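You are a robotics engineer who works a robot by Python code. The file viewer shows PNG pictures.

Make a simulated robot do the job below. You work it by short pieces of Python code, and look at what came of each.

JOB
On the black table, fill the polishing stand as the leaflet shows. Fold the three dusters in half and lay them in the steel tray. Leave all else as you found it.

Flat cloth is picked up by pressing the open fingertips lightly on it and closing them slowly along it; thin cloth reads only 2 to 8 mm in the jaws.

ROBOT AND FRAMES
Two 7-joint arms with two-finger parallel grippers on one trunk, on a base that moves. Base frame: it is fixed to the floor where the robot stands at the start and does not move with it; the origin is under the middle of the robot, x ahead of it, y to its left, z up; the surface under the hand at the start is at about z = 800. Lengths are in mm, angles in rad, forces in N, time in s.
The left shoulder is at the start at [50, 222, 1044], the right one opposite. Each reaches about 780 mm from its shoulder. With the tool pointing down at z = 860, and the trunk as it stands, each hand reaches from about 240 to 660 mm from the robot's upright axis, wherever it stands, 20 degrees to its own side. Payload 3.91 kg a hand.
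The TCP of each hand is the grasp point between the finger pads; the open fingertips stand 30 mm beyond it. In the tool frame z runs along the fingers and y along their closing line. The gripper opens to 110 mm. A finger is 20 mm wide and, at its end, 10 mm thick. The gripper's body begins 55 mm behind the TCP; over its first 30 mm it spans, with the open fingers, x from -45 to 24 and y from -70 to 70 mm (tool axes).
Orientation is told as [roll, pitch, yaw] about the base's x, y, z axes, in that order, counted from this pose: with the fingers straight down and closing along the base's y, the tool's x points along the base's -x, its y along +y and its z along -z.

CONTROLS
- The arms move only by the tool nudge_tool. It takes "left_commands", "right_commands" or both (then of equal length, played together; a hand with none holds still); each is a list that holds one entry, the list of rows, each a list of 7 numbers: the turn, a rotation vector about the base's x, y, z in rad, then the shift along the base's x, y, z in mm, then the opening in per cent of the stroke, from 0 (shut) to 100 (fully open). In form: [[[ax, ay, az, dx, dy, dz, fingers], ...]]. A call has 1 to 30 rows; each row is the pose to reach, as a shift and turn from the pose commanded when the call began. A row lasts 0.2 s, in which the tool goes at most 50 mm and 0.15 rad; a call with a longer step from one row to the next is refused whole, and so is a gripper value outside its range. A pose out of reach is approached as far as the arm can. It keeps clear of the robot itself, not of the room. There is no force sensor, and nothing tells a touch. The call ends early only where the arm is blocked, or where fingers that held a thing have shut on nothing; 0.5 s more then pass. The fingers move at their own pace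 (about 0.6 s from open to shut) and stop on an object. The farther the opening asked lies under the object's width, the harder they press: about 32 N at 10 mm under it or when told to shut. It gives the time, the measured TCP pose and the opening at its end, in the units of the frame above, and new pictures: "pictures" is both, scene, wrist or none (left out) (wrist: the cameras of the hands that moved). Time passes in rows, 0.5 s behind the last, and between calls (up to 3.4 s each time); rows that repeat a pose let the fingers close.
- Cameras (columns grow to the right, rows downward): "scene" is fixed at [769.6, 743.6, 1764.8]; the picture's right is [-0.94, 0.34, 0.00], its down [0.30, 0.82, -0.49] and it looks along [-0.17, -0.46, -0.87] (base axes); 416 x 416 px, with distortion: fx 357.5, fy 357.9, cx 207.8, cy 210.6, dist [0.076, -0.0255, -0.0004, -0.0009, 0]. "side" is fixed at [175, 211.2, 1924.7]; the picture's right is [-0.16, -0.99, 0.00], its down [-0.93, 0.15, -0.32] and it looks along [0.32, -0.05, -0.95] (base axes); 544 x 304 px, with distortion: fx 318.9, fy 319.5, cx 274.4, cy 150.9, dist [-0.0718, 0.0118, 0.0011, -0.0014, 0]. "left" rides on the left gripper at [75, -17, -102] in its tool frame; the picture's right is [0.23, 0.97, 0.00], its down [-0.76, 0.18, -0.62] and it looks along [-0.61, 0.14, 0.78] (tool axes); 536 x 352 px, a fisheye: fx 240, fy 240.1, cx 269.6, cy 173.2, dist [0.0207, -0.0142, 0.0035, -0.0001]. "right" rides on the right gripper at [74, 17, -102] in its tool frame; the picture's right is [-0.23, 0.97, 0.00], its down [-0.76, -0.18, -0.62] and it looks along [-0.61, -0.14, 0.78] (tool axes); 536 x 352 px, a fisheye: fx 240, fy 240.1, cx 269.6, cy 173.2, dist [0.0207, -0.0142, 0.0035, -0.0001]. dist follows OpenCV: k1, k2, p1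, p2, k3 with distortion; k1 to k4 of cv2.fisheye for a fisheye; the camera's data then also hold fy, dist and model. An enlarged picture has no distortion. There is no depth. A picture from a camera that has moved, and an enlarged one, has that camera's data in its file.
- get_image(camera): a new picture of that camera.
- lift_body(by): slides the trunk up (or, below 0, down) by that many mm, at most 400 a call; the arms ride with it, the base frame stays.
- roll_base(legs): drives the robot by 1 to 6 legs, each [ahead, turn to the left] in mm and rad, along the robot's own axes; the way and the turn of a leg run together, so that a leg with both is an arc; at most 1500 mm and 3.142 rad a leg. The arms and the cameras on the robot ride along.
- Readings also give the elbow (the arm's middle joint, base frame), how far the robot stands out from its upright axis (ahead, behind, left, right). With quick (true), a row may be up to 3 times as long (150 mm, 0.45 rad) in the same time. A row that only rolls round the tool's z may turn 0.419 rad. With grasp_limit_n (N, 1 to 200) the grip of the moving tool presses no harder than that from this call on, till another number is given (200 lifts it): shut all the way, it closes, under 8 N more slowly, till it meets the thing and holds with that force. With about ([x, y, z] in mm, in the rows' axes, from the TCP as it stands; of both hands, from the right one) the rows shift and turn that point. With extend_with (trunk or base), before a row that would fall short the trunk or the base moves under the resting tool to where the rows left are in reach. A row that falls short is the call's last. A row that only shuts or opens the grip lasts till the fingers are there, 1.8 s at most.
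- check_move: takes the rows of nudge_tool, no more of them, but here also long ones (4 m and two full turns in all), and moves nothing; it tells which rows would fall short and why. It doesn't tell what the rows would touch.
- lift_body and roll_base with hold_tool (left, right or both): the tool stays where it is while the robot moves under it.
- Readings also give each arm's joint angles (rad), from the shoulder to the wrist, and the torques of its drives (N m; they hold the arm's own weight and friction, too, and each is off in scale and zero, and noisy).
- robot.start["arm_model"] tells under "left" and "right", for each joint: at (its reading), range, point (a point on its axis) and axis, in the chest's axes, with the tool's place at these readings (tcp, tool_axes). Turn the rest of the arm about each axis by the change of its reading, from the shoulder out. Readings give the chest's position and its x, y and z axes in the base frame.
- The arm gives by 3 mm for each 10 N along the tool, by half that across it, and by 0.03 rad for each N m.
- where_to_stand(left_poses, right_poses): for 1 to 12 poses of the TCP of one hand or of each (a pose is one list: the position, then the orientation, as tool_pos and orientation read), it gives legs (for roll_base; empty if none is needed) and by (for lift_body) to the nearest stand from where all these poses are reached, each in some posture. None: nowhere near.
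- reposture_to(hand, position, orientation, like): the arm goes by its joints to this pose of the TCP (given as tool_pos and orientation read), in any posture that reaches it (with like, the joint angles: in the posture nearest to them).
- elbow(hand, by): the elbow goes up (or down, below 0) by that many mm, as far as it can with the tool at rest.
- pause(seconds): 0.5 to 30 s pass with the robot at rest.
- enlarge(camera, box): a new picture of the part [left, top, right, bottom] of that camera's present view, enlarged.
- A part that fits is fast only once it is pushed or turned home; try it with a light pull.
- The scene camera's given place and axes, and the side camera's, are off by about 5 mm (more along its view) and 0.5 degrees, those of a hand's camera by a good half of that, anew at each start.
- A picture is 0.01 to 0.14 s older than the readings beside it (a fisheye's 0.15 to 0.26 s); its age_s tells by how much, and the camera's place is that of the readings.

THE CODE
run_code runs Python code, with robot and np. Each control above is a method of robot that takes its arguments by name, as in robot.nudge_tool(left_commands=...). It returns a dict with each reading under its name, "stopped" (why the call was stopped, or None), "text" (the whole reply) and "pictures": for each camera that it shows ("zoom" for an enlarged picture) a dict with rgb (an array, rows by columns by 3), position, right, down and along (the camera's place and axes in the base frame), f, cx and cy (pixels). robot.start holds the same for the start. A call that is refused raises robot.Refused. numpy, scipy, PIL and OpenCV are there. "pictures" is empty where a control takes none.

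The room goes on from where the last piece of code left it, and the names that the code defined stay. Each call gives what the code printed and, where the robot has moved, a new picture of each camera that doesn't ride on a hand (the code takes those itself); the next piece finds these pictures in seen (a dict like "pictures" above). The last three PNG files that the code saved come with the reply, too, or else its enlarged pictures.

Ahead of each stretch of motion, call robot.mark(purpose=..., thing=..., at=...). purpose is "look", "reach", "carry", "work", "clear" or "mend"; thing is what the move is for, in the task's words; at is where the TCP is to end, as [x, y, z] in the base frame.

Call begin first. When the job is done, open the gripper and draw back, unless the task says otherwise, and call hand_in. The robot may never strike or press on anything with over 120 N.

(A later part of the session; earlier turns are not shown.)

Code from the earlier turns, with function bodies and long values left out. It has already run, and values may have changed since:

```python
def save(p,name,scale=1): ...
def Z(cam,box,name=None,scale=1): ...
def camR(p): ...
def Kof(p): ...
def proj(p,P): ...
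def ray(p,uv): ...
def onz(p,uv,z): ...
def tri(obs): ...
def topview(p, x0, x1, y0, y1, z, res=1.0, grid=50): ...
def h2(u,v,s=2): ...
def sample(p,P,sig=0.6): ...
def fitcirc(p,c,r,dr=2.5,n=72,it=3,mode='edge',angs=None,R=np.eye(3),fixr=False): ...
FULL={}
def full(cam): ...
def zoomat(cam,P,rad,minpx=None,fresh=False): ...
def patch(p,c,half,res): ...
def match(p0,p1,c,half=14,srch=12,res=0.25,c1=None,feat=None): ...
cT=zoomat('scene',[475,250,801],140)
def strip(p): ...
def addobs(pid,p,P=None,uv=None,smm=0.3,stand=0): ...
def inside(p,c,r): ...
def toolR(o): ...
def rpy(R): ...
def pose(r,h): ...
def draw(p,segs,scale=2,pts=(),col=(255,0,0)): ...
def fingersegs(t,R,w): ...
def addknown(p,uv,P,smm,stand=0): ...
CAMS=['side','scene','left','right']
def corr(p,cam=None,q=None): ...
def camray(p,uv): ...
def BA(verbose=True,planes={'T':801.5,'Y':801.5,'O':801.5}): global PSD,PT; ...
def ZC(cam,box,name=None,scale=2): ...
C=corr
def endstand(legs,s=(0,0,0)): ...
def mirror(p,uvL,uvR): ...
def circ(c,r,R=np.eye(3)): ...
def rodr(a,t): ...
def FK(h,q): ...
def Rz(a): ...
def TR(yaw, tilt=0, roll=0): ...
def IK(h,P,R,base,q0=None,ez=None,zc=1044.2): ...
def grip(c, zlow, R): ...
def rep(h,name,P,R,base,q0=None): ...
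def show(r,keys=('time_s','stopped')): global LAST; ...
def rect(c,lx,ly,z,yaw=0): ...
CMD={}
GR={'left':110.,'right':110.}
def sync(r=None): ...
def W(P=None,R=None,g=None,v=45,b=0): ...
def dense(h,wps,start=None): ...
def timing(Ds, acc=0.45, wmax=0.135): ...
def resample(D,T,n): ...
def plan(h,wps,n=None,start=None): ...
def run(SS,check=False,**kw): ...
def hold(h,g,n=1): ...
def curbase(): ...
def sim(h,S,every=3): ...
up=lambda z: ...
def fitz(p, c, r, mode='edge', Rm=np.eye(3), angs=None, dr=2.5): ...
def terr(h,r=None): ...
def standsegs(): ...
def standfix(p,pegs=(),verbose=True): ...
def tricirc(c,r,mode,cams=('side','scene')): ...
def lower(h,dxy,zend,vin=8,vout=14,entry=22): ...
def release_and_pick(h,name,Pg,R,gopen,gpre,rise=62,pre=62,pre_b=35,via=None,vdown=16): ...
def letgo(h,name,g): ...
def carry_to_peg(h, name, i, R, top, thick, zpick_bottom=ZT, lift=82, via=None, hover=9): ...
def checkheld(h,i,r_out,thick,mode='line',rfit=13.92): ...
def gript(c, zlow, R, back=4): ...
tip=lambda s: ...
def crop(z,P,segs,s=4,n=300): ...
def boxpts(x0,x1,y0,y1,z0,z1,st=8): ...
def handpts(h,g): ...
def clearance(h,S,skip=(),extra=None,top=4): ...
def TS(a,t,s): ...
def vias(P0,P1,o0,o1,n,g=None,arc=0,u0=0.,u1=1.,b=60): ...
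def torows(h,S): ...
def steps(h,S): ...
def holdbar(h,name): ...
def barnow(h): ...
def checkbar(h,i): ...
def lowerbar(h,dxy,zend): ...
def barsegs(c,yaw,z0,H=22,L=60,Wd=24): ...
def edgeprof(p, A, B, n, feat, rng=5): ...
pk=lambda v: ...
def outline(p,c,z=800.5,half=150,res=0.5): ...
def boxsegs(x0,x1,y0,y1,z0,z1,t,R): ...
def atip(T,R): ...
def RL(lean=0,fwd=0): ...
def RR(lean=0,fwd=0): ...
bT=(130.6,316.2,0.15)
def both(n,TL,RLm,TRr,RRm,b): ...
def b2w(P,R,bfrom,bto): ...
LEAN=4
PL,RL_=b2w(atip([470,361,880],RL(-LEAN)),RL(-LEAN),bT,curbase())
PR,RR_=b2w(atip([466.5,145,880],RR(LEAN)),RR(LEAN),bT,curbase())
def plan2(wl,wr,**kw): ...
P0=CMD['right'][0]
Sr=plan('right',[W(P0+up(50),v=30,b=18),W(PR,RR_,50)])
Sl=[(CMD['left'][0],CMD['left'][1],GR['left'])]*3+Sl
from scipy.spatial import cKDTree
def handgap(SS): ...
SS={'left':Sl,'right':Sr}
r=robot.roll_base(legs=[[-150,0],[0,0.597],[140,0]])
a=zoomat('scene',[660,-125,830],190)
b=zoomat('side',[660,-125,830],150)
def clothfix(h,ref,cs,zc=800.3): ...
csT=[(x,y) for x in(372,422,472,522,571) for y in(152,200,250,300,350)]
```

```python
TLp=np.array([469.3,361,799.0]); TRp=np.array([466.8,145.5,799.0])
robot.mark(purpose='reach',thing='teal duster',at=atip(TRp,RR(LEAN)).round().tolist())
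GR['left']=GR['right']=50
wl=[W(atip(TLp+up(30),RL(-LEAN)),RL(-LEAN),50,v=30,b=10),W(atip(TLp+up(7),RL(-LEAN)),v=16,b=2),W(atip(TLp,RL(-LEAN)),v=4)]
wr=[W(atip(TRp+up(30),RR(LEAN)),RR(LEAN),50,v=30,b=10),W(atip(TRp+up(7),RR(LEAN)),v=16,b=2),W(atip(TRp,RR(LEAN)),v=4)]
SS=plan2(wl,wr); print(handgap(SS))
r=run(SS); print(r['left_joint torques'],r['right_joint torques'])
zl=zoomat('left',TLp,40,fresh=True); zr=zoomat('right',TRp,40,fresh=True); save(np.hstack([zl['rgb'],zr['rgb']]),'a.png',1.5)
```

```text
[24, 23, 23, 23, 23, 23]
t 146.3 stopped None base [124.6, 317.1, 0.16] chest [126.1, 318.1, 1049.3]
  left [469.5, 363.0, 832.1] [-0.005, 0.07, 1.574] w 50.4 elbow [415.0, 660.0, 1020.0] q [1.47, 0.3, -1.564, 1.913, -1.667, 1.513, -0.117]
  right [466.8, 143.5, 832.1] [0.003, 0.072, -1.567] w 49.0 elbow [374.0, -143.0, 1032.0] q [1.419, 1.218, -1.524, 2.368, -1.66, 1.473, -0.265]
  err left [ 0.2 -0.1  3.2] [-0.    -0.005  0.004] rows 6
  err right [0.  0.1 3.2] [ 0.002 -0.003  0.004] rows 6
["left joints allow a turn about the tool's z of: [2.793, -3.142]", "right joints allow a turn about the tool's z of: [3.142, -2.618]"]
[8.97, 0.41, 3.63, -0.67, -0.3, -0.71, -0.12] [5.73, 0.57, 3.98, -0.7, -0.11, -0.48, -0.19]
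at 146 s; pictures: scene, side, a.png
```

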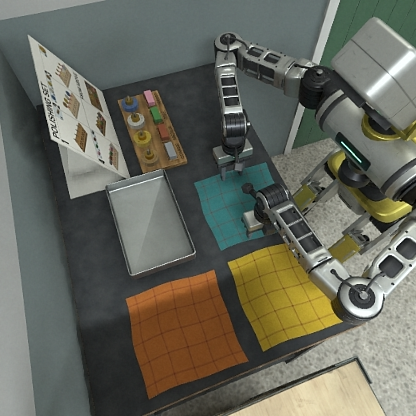

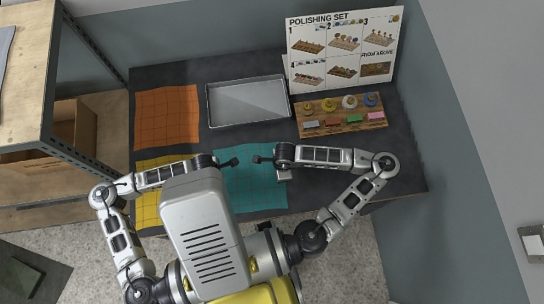

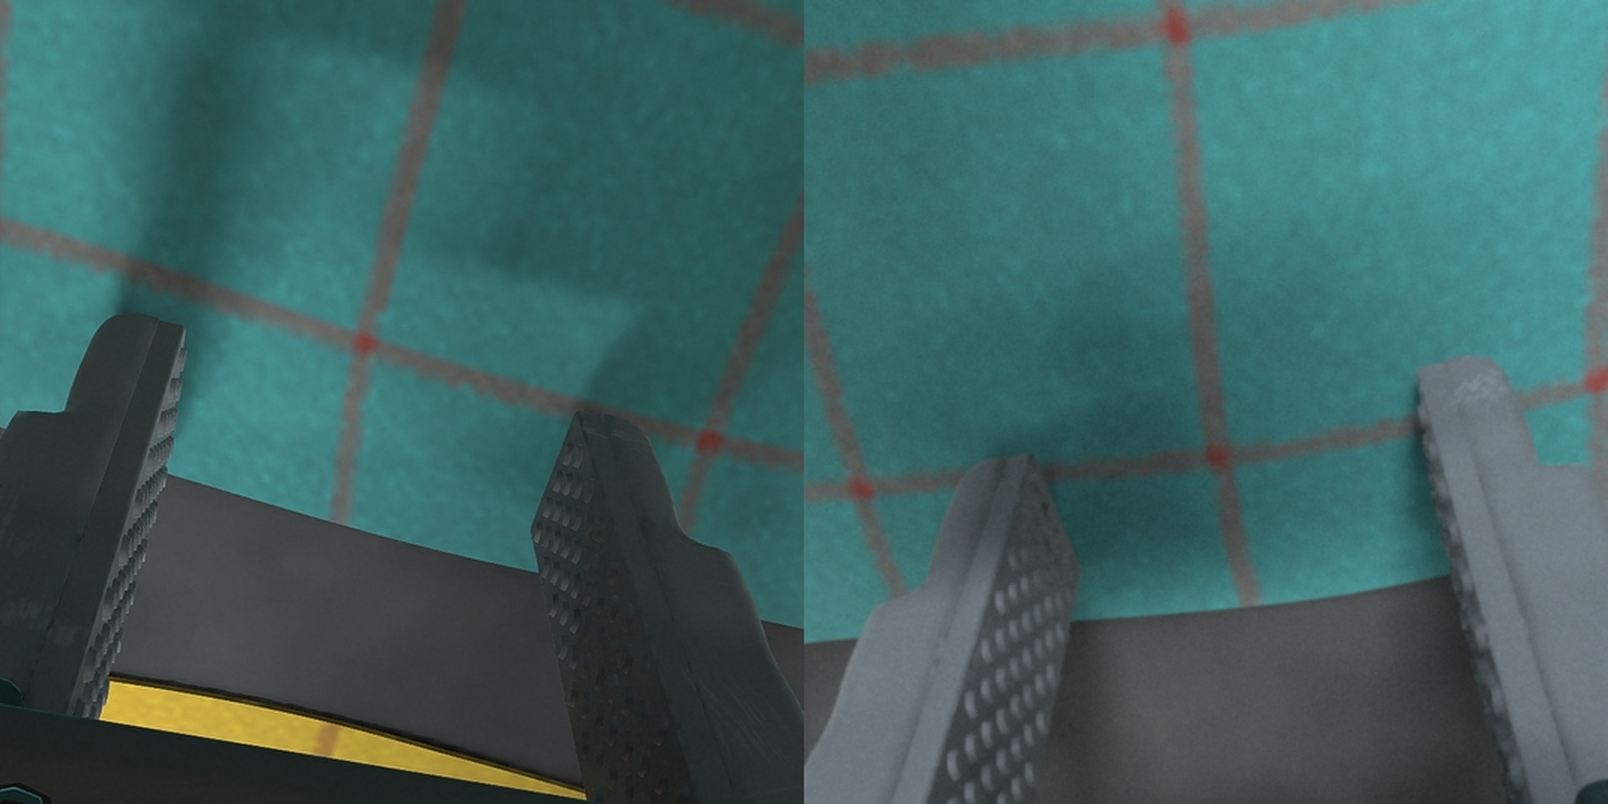

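```python
robot.mark(purpose='work',thing='teal duster',at=(CMD['right'][0]+up(1)).round().tolist())
gs=[45,40,35,30,25,20,15,9,0,0]
SS={h:[(CMD[h][0]+up(0.8),CMD[h][1],g) for g in gs] for h in('left','right')}
r=run(SS)
zl=zoomat('left',TLp,40,fresh=True); zr=zoomat('right',TRp,40,fresh=True); save(np.hstack([zl['rgb'],zr['rgb']]),'a.png',1.5)
save(zoomat('scene',[470,250,820],160),'b.png',2)
```

```text
t 154.9 stopped None base [124.6, 317.1, 0.16] chest [126.3, 318.0, 1049.0]
  left [469.8, 362.7, 832.0] [-0.002, 0.066, 1.574] w 2.7 elbow [415.0, 659.0, 1020.0] q [1.471, 0.297, -1.564, 1.908, -1.662, 1.517, -0.117]
  right [467.2, 144.0, 832.2] [0.0, 0.07, -1.567] w 2.7 elbow [375.0, -143.0, 1031.0] q [1.419, 1.213, -1.52, 2.365, -1.655, 1.477, -0.264]
  err left [ 0.5 -0.4  2.3] [ 0.004 -0.002  0.003] rows 10
  err right [0.4 0.6 2.5] [0.    0.    0.004] rows 10
["left joints allow a turn about the tool's z of: [2.793, -3.142]", "right joints allow a turn about the tool's z of: [3.142, -2.618]"]
at 155 s; pictures: scene, side, a.png, b.png
```

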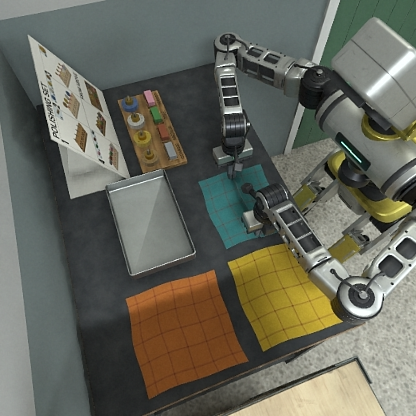

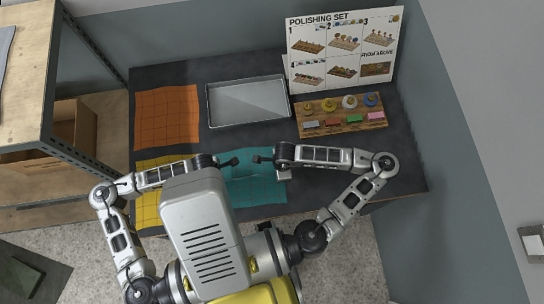

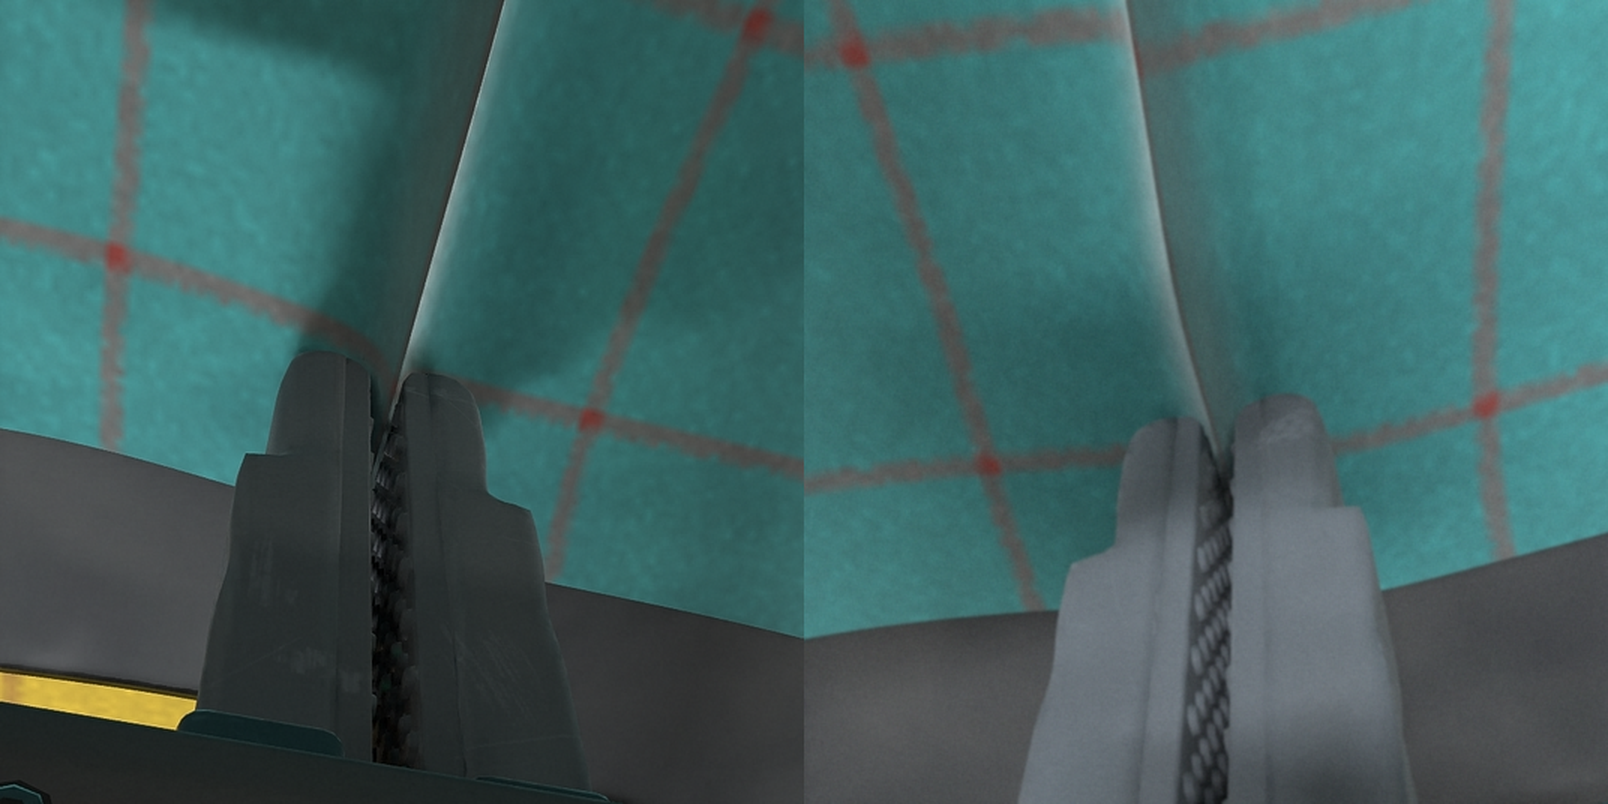

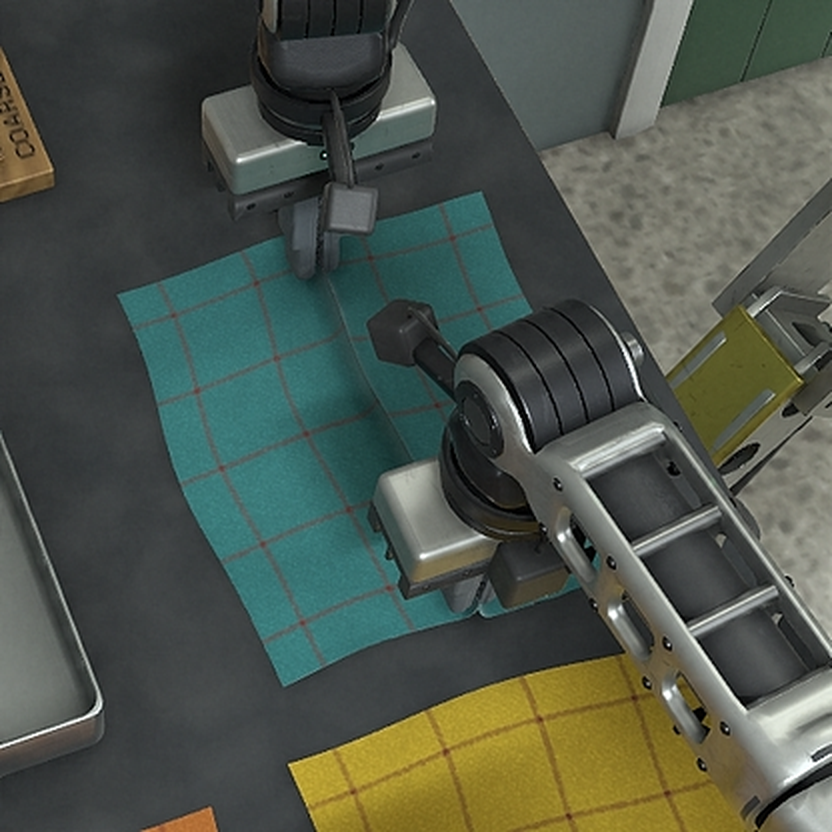

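```python
robot.mark(purpose='work',thing='teal duster',at=[490,144,990])
TL=np.array([469.3,360.5,800.]); TRr=np.array([466.8,146,800.])
def T2(h,T,R,**k): return W(atip(T,R),R,**k)
wl=[T2('left',TL+up(25),RL(-LEAN),v=12,b=8),T2('left',TL+[0,0,120],RL(-LEAN),v=25,b=25),T2('left',[490,350,960],RL(-LEAN),v=25)]
wr=[T2('right',TRr+up(25),RR(LEAN),v=12,b=8),T2('right',TRr+[0,0,120],RR(LEAN),v=25,b=25),T2('right',[490,135.5,960],RR(LEAN),v=25)]
SS=plan2(wl,wr); r=run(SS)
save(zoomat('scene',[490,245,900],170),'a.png',2)
full('left');full('right'); save(np.hstack([FULL['left']['rgb'],FULL['right']['rgb']]),'b.png',1.5)
```

```text
t 157.2 stopped None base [124.6, 317.1, 0.16] chest [126.9, 317.9, 1049.0]
  left [490.5, 352.1, 989.9] [0.002, 0.066, 1.574] w 2.7 elbow [420.0, 634.0, 1103.0] q [1.738, 0.209, -1.321, 1.709, -1.351, 1.761, -0.178]
  right [490.6, 133.1, 990.3] [-0.003, 0.072, -1.567] w 2.7 elbow [388.0, -132.0, 1081.0] q [1.759, 1.145, -1.283, 2.169, -1.208, 1.831, -0.314]
  err left [ 0.5  0.  -0. ] [0.004 0.002 0.003] rows 9
  err right [ 0.6 -0.3  0.4] [0.002 0.003 0.004] rows 9
["left joints allow a turn about the tool's z of: [2.793, -4.014]", "right joints allow a turn about the tool's z of: [3.316, -2.618]"]
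at 158 s; pictures: scene, side, a.png, b.png
```

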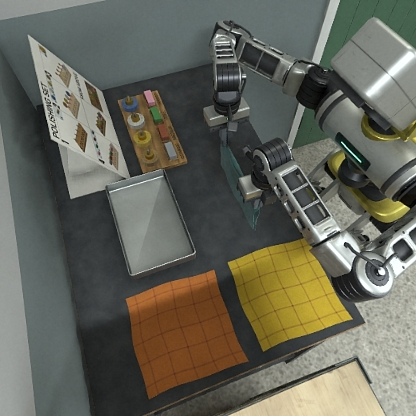

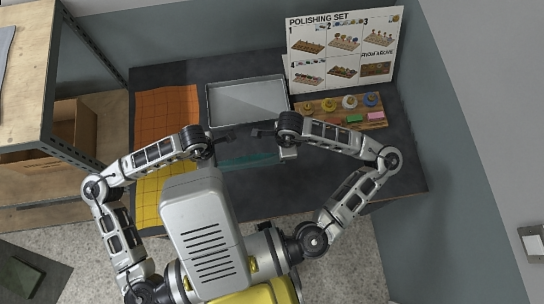

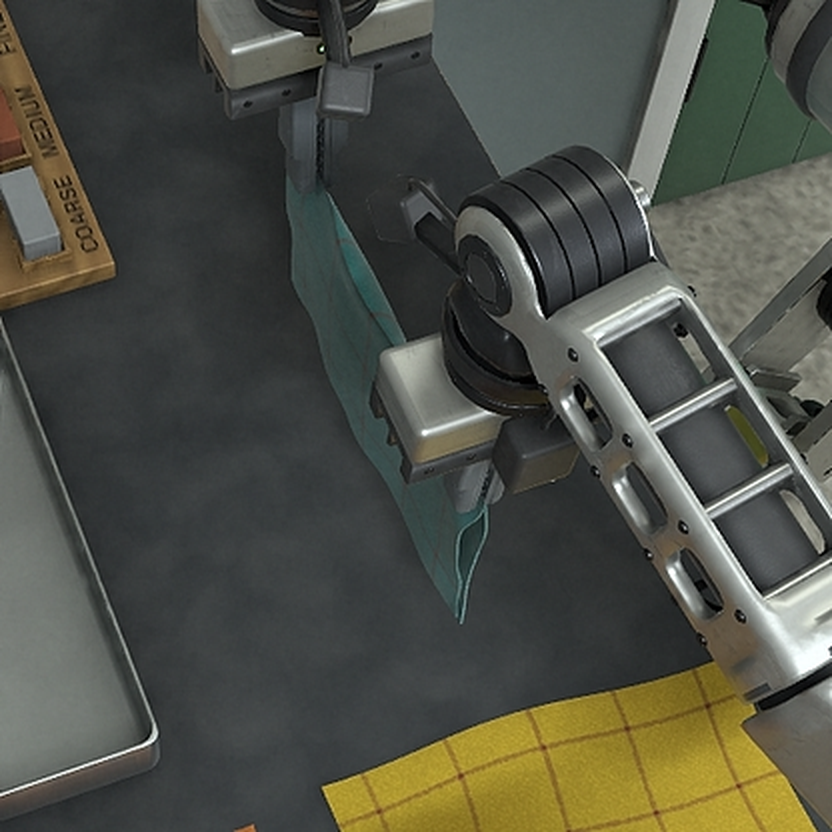

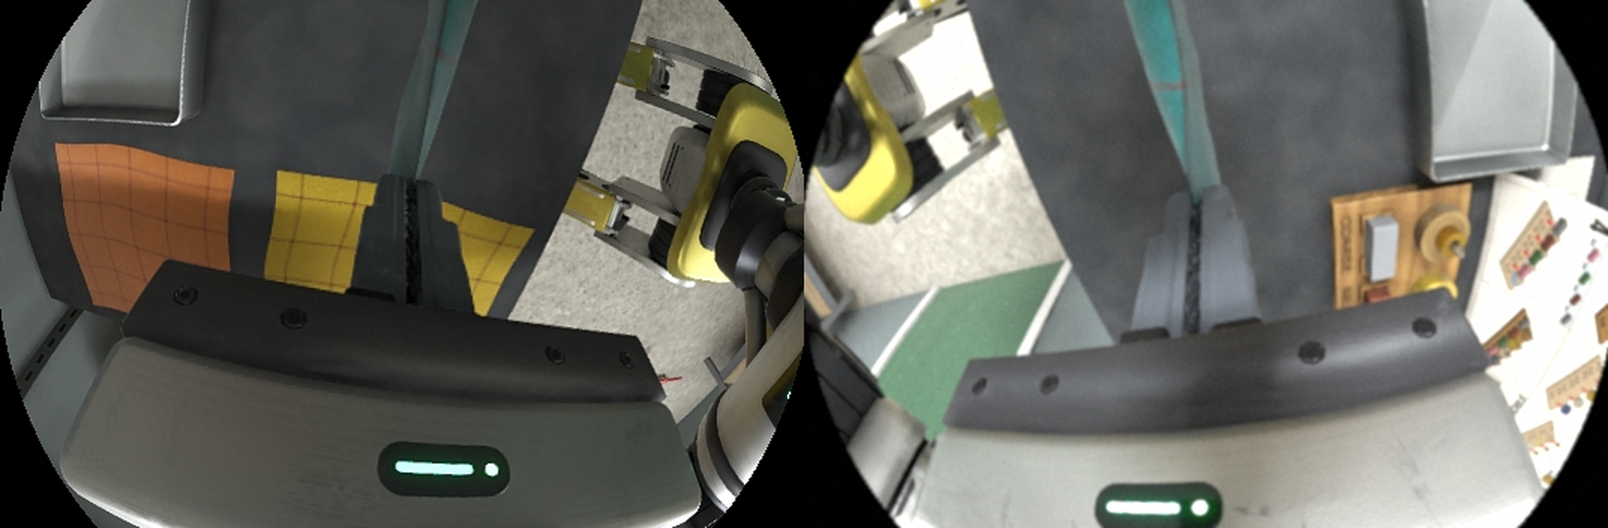

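```python
zz=C(zoomat('scene',[490,245,900],170)); d=ray(zz,h2(461,623))[0]; o=zz['position']
for y in (360,368,376): print('bottom corner',(o+d*(y-o[1])/d[1]).round())
robot.mark(purpose='carry',thing='teal duster',at=[712,110,840])
r=robot.roll_base(legs=[[56,0]]); show(r); sync(r); print(curbase())
def tipof(h): return CMD[h][0]+30*CMD[h][1][:,2]
print(tipof('left'),tipof('right'),np.linalg.norm(tipof('left')-tipof('right')))
```

```text
bottom corner [483. 360. 824.]
bottom corner [489. 368. 844.]
bottom corner [495. 376. 863.]
t 159.4 stopped None base [185.0, 327.2, 0.158] chest [181.6, 326.7, 1049.0]
  left [545.2, 360.8, 989.8] [0.002, 0.066, 1.574] w 2.7 elbow [475.0, 643.0, 1103.0] q [1.738, 0.209, -1.321, 1.709, -1.351, 1.761, -0.178]
  right [545.2, 142.0, 989.9] [-0.002, 0.072, -1.567] w 2.7 elbow [443.0, -123.0, 1081.0] q [1.758, 1.147, -1.283, 2.171, -1.208, 1.831, -0.314]
(181.6, 326.7, np.float64(0.16008509658344475))
[545.14633899 358.82125906 959.86537615] [545.13180753 144.1578866  959.97778626] 214.6634023847452
at 160 s; pictures: scene, side, 357_zoom.png
```

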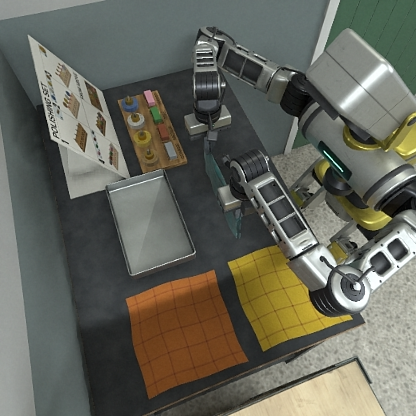

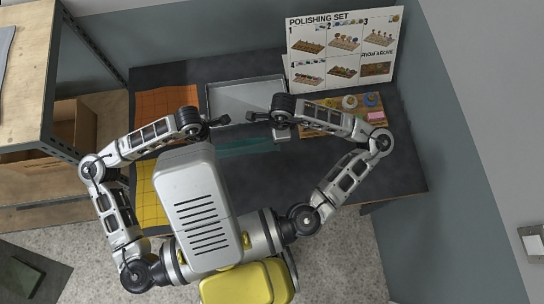

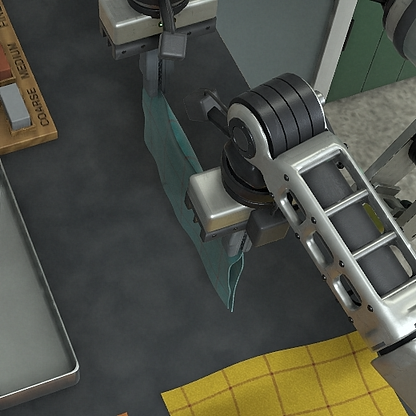

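```python
YC=219.5; HS=107.3
def pair(x,z,fwd,yc=YC,ll=-LEAN,lr=LEAN,hs=None,**k):
    hs=hs or HS
    return (W(atip([x,yc+hs,z],RL(ll,fwd)),RL(ll,fwd),**k),W(atip([x,yc-hs,z],RR(lr,fwd)),RR(lr,fwd),**k))
def plan_pairs(ps,**kw): return plan2([p[0] for p in ps],[p[1] for p in ps],**kw)
SS=plan_pairs([pair(700,968,18,v=32,b=60),pair(828,940,36,v=25)],acc=0.25)
print([tip(s) for s in SS['left']],handgap(SS)); clearance('left',SS['left']); clearance('right',SS['right']); sim('left',SS['left']); sim('right',SS['right'])
ck=run(SS,check=True); assert 'every row is in reach' in ck['text'] and 'short' not in ck['text']
r=run(SS)
za=zoomat('scene',[790,220,860],170); zb=zoomat('side',[790,220,860],140)
save(za,'a.png',2); save(zb,'b.png',2)
```

```text
[[554, 357, 960], [574, 353, 961], [603, 347, 963], [635, 340, 964], [666, 334, 965], [696, 330, 964], [724, 328, 961], [750, 327, 957], [775, 327, 951], [800, 327, 946], [819, 327, 942], [828, 327, 940]] [22, 22, 22, 22, 22, 22, 22, 22, 22, 22, 22, 22]
left clear [('tray f', (100.0, 11)), ('tray l', (100.2, 11)), ('tray n', (122.0, 5)), ('table', (134.8, 11))]
right clear [('tray f', (100.0, 11)), ('tray r', (100.2, 11)), ('tray n', (122.0, 5)), ('peg0', (127.6, 11))]
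left elbow y 540.0 643.0 qmin [ 1.7  -0.14 -1.54  0.84 -1.91  1.19 -0.7 ] qmax [ 1.8   0.21 -1.39  1.68 -1.32  1.7  -0.21] err 0.0
right elbow y -127.0 -89.0 qmin [ 1.8   0.98 -1.74  1.59 -1.84  1.17 -0.76] qmax [ 2.13  1.16 -1.66  2.15 -1.17  1.68 -0.39] err 0.0
12 rows: every row is in reach
t 165.7 stopped None base [185.3, 327.2, 0.158] chest [181.6, 326.7, 1048.6]
  left [809.8, 328.7, 964.0] [-0.628, 0.058, 1.531] w 2.7 elbow [491.0, 540.0, 1087.0] q [1.698, -0.138, -1.529, 0.846, -1.918, 1.201, -0.702]
  right [810.1, 110.2, 964.5] [0.628, 0.058, -1.529] w 2.7 elbow [485.0, -87.0, 1056.0] q [1.59, 0.972, -1.372, 1.592, -1.943, 1.285, -0.798]
  err left [-0.6 -0.2 -0.2] [-0.001  0.002  0.001] rows 12
  err right [-0.3  0.1  0.3] [0.001 0.002 0.001] rows 12
["left joints allow a turn about the tool's z of: [2.269, -3.84]", "right joints allow a turn about the tool's z of: [3.84, -2.269]"]
at 166 s; pictures: scene, side, a.png, b.png
```

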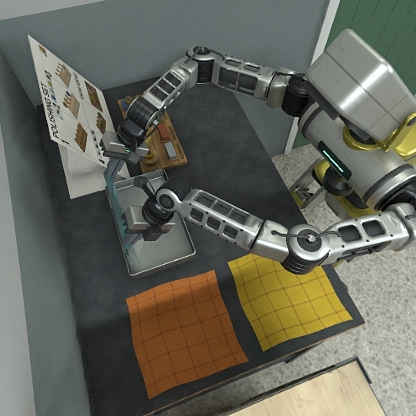

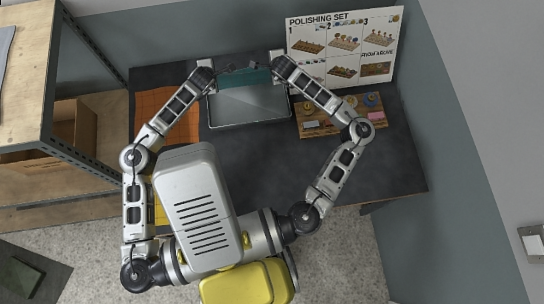

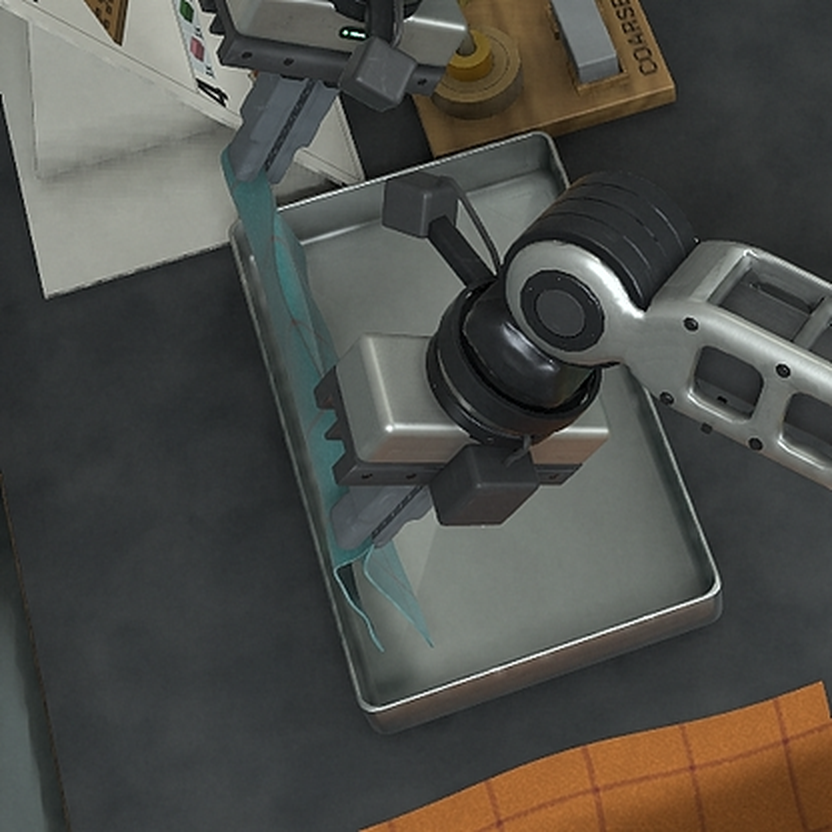

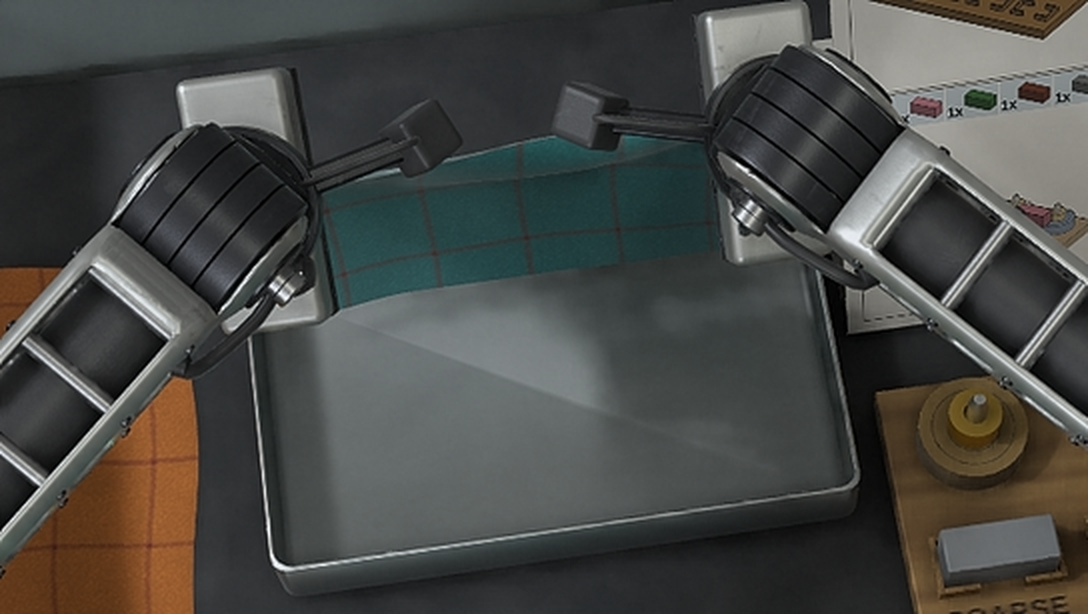

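```python
def ony(z,uv,y):
    z=C(z); d=ray(z,uv)[0]; o=z['position']; return (o+d*(y-o[1])/d[1]).round()
print([ony(za,h2(*p),347) for p in((382,651),(432,646),(335,568),(365,570))])
r=robot.pause(seconds=1.0)
za=zoomat('scene',[810,330,860],70); zb=zoomat('side',[790,220,860],140)
save(za,'a.png',2); save(zb,'b.png',2)
```

```text
[array([838., 347., 843.]), array([815., 347., 829.]), array([840., 347., 949.]), array([829., 347., 937.])]
at 169 s; pictures: scene, side, a.png, b.png
```

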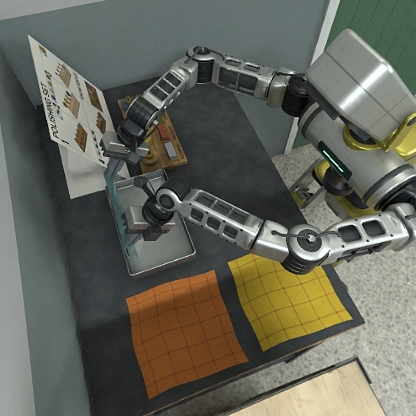

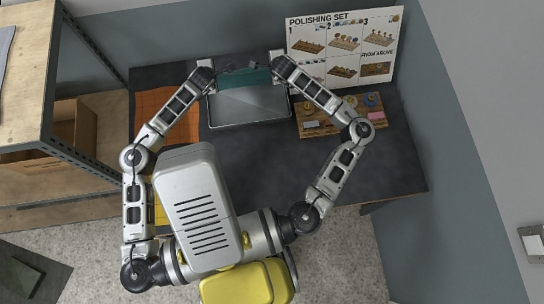

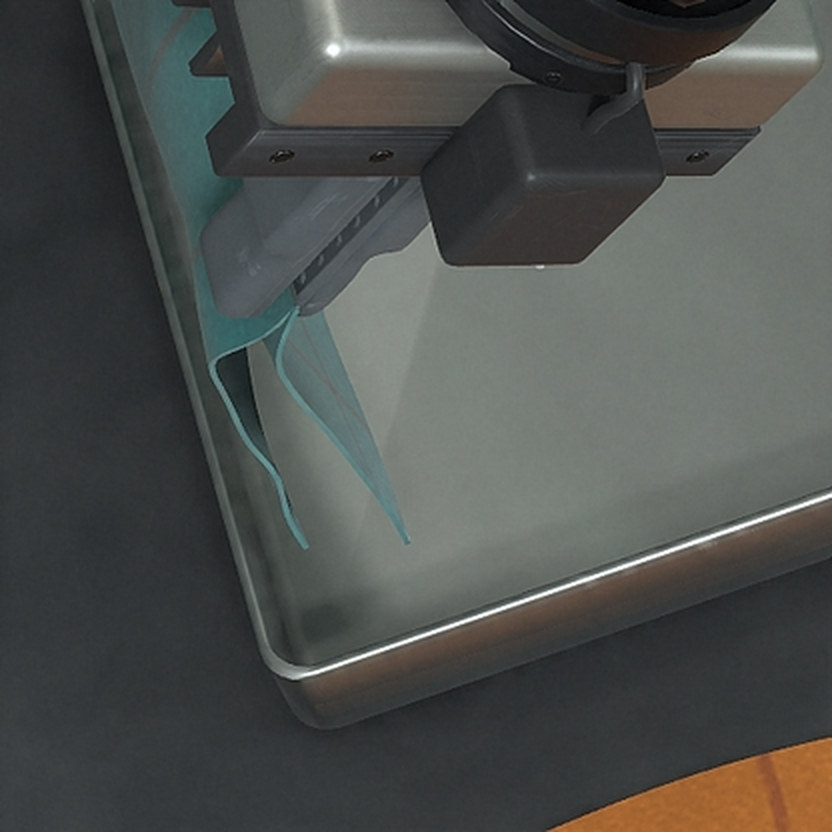

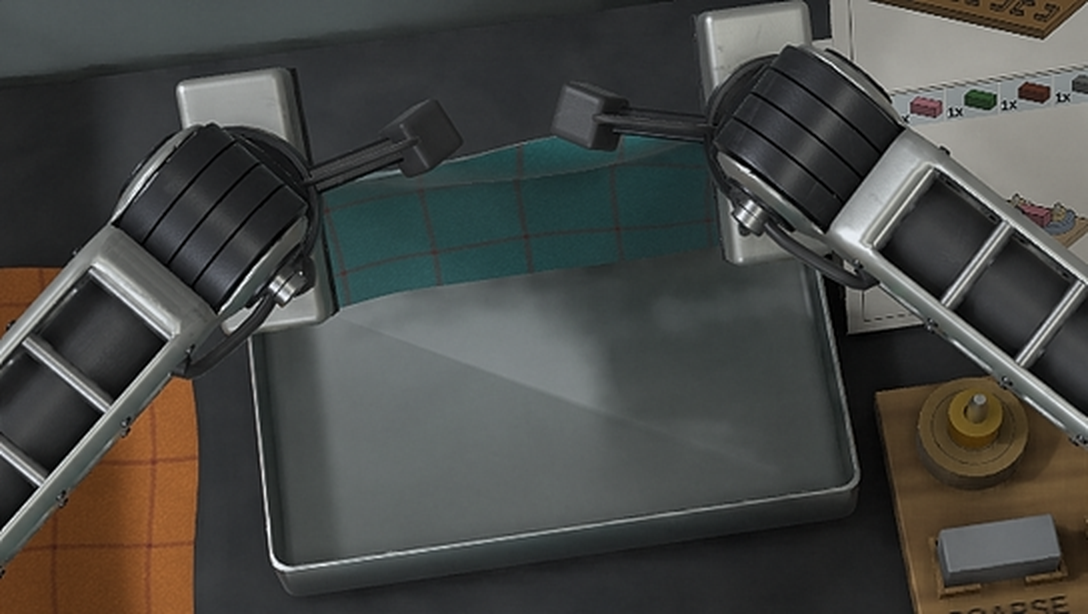

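```python
print(onz(C(zb),[h2(*p) for p in((340,308),(440,288),(540,275),(640,259),(715,246))],832).round())
robot.mark(purpose='work',thing='teal duster',at=[705,110,846])
SS=plan_pairs([pair(843,921,38,v=12,b=10),pair(812,899,36,v=12,b=15),pair(765,858,30,v=16,b=20),pair(716,818,23,v=14)],acc=0.2)
print([tip(s) for s in SS['left']],handgap(SS)); clearance('left',SS['left']); clearance('right',SS['right'])
ck=run(SS,check=True); assert 'every row is in reach' in ck['text'] and 'short' not in ck['text']
r=run(SS)
za=zoomat('scene',[762,220,815],150); zb=zoomat('side',[762,220,815],140)
save(za,'a.png',2); save(zb,'b.png',2)
full('left');full('right'); save(np.hstack([FULL['left']['rgb'],FULL['right']['rgb']]),'c.png',1.5)
```

```text
[[819. 325. 832.]
 [823. 270. 832.]
 [822. 215. 832.]
 [824. 160. 832.]
 [825. 119. 832.]]
[[833, 327, 934], [839, 327, 925], [834, 327, 915], [825, 327, 908], [814, 327, 900], [803, 327, 891], [791, 327, 881], [779, 327, 870], [767, 327, 860], [755, 327, 850], [744, 327, 841], [733, 327, 832], [722, 327, 823], [716, 327, 818]] [22, 22, 22, 22, 22, 22, 22, 22, 22, 22, 22, 22, 22, 22]
left clear [('table', (14.7, 13)), ('tray n', (15.4, 13)), ('tray l', (29.0, 13)), ('tray f', (70.6, 5))]
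right clear [('table', (14.7, 13)), ('tray n', (15.4, 13)), ('tray r', (29.0, 13)), ('board', (53.7, 13))]
14 rows: every row is in reach
t 171.7 stopped None base [185.3, 327.3, 0.158] chest [181.7, 326.7, 1048.6]
  left [704.1, 329.0, 845.3] [-0.405, 0.065, 1.545] w 2.7 elbow [491.0, 595.0, 1038.0] q [1.541, 0.044, -1.628, 1.342, -1.936, 1.279, -0.38]
  right [704.2, 109.7, 845.9] [0.4, 0.068, -1.545] w 2.7 elbow [443.0, -124.0, 1025.0] q [1.381, 1.154, -1.436, 1.932, -1.941, 1.269, -0.604]
  err left [-0.2  0.1 -0.2] [-0.001 -0.003  0.002] rows 14
  err right [-0.1 -0.4  0.4] [ 0.004  0.002 -0.001] rows 14
["left joints allow a turn about the tool's z of: [2.618, -3.84]", "right joints allow a turn about the tool's z of: [3.665, -2.443]"]
at 172 s; pictures: scene, side, a.png, b.png, c.png
```

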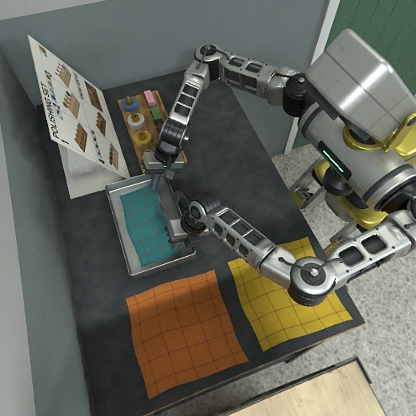

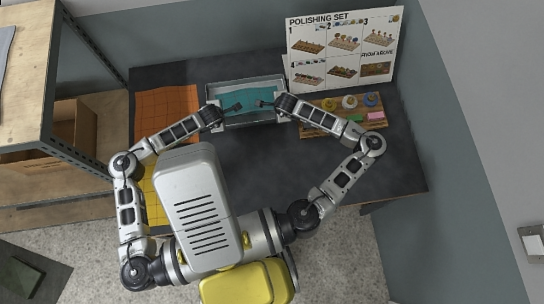

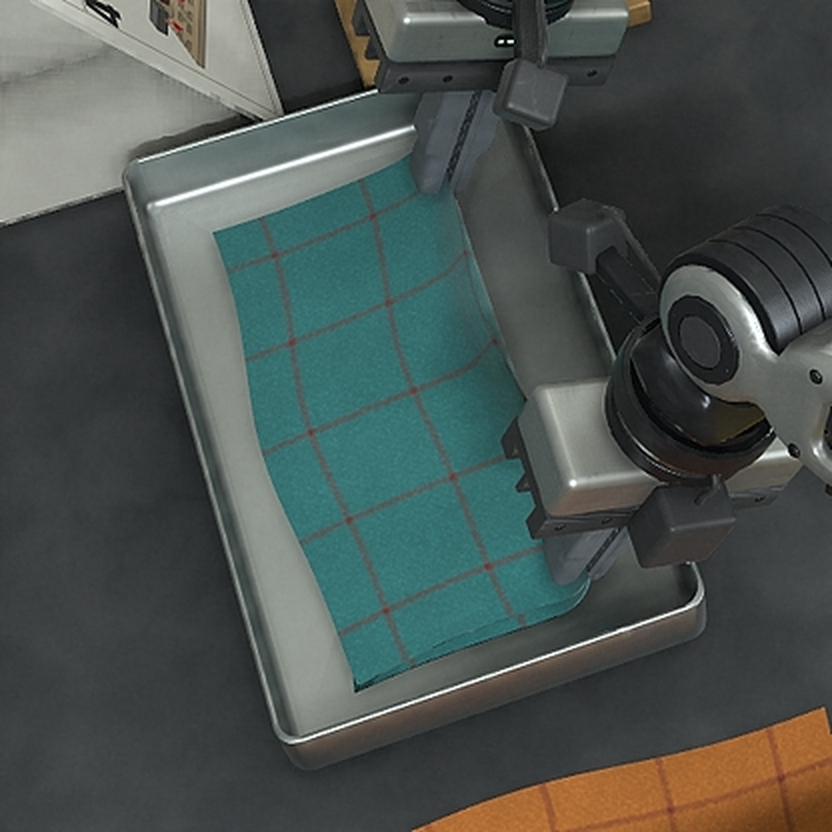

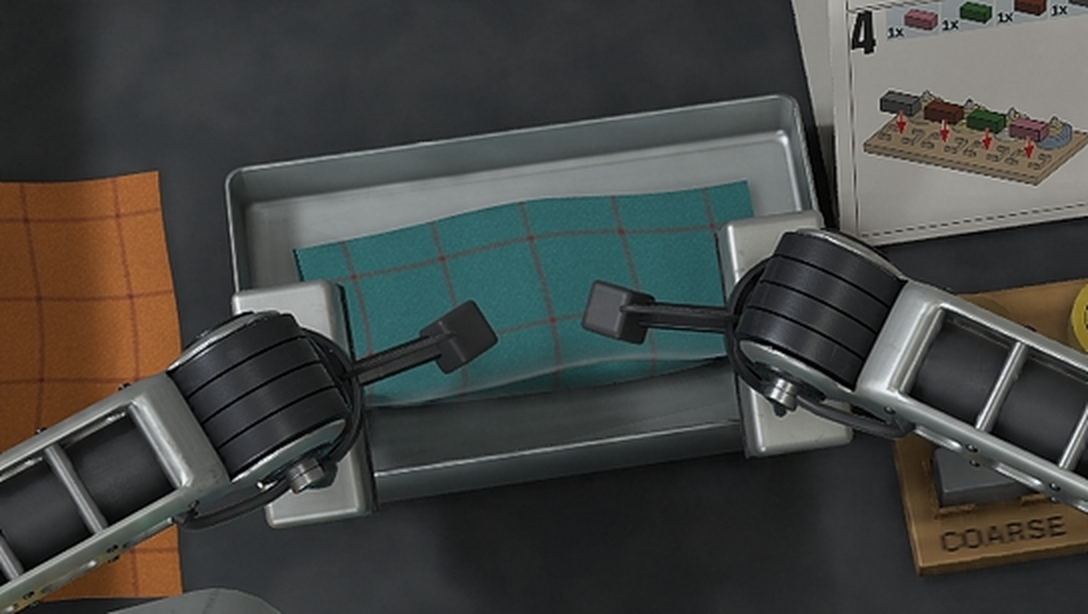

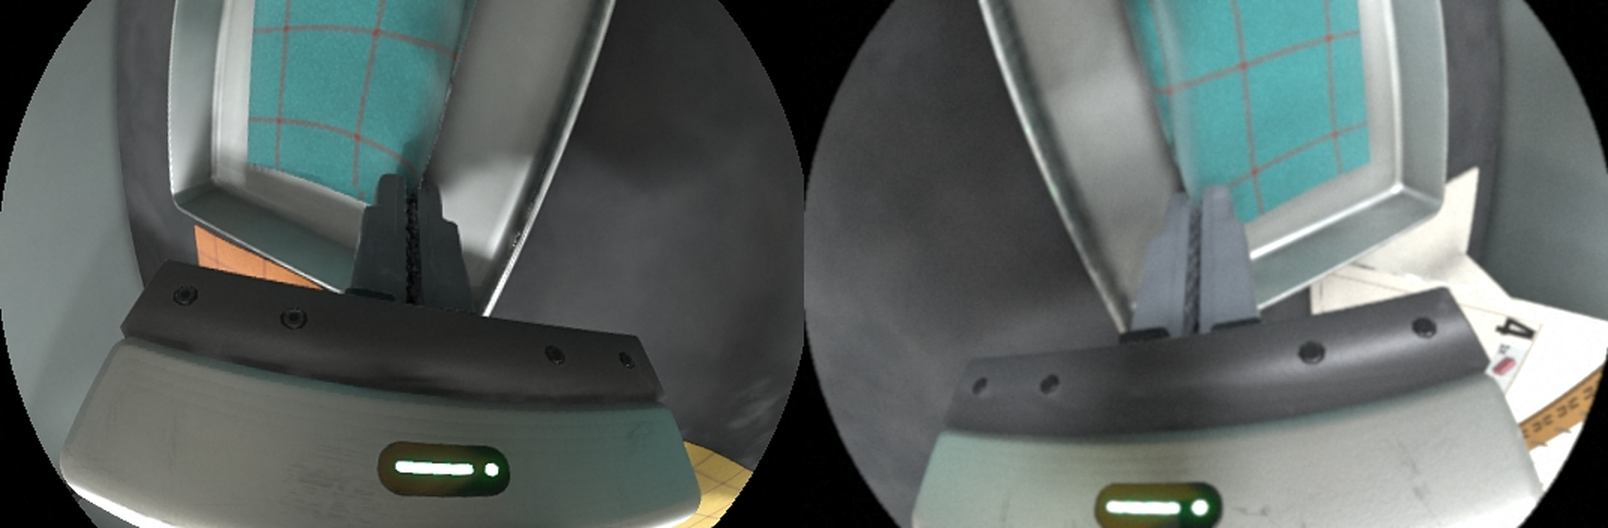

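```python
robot.mark(purpose='clear',thing='teal duster',at=[672,110,920])
SS={h:hold(h,16) for h in('left','right')}; clearance('left',SS['left']); r=run(SS)
SS=plan_pairs([pair(704,845,23,v=14,b=5),pair(682,897,20,v=28)],acc=0.3)
clearance('left',SS['left']); r=run(SS)
za=zoomat('scene',[762,220,815],150); zb=zoomat('side',[762,220,815],140)
save(za,'a.png',2); save(zb,'b.png',2)
full('left');full('right'); save(np.hstack([FULL['left']['rgb'],FULL['right']['rgb']]),'c.png',1.5)
```

```text
left clear [('tray n', (7.4, 0)), ('table', (11.5, 0)), ('tray l', (28.8, 0)), ('tray f', (120.2, 0))]
t 172.3 stopped None base [185.3, 327.3, 0.158] chest [181.7, 326.8, 1048.6]
  left [704.1, 329.1, 845.2] [-0.405, 0.065, 1.545] w 15.7 elbow [491.0, 595.0, 1038.0] q [1.541, 0.044, -1.628, 1.342, -1.936, 1.279, -0.382]
  right [704.0, 109.8, 845.8] [0.407, 0.065, -1.545] w 15.7 elbow [443.0, -124.0, 1025.0] q [1.381, 1.155, -1.438, 1.939, -1.953, 1.267, -0.597]
  err left [-0.2  0.2 -0.3] [-0.001 -0.003  0.002] rows 1
  err right [-0.3 -0.3  0.3] [ 0.001 -0.005 -0.002] rows 1
["left joints allow a turn about the tool's z of: [2.618, -3.84]", "right joints allow a turn about the tool's z of: [3.665, -2.443]"]
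left clear [('tray n', (7.2, 0)), ('table', (19.1, 0)), ('tray l', (29.3, 0)), ('tray f', (123.5, 0))]
t 174.0 stopped None base [185.3, 327.3, 0.158] chest [181.7, 326.8, 1049.0]
  left [671.4, 329.0, 925.6] [-0.356, 0.068, 1.548] w 15.7 elbow [488.0, 605.0, 1081.0] q [1.674, 0.08, -1.518, 1.452, -1.784, 1.452, -0.356]
  right [671.8, 110.0, 924.8] [0.354, 0.065, -1.55] w 15.7 elbow [436.0, -130.0, 1051.0] q [1.553, 1.192, -1.363, 2.025, -1.749, 1.494, -0.595]
  err left [-0.4  0.1  0.5] [-0.003 -0.006  0.002] rows 6
  err right [ 0.  -0.1 -0.3] [-0.001 -0.004 -0.003] rows 6
["left joints allow a turn about the tool's z of: [2.618, -3.665]", "right joints allow a turn about the tool's z of: [3.491, -2.269]"]
at 174 s; pictures: scene, side, a.png, b.png, c.png
```

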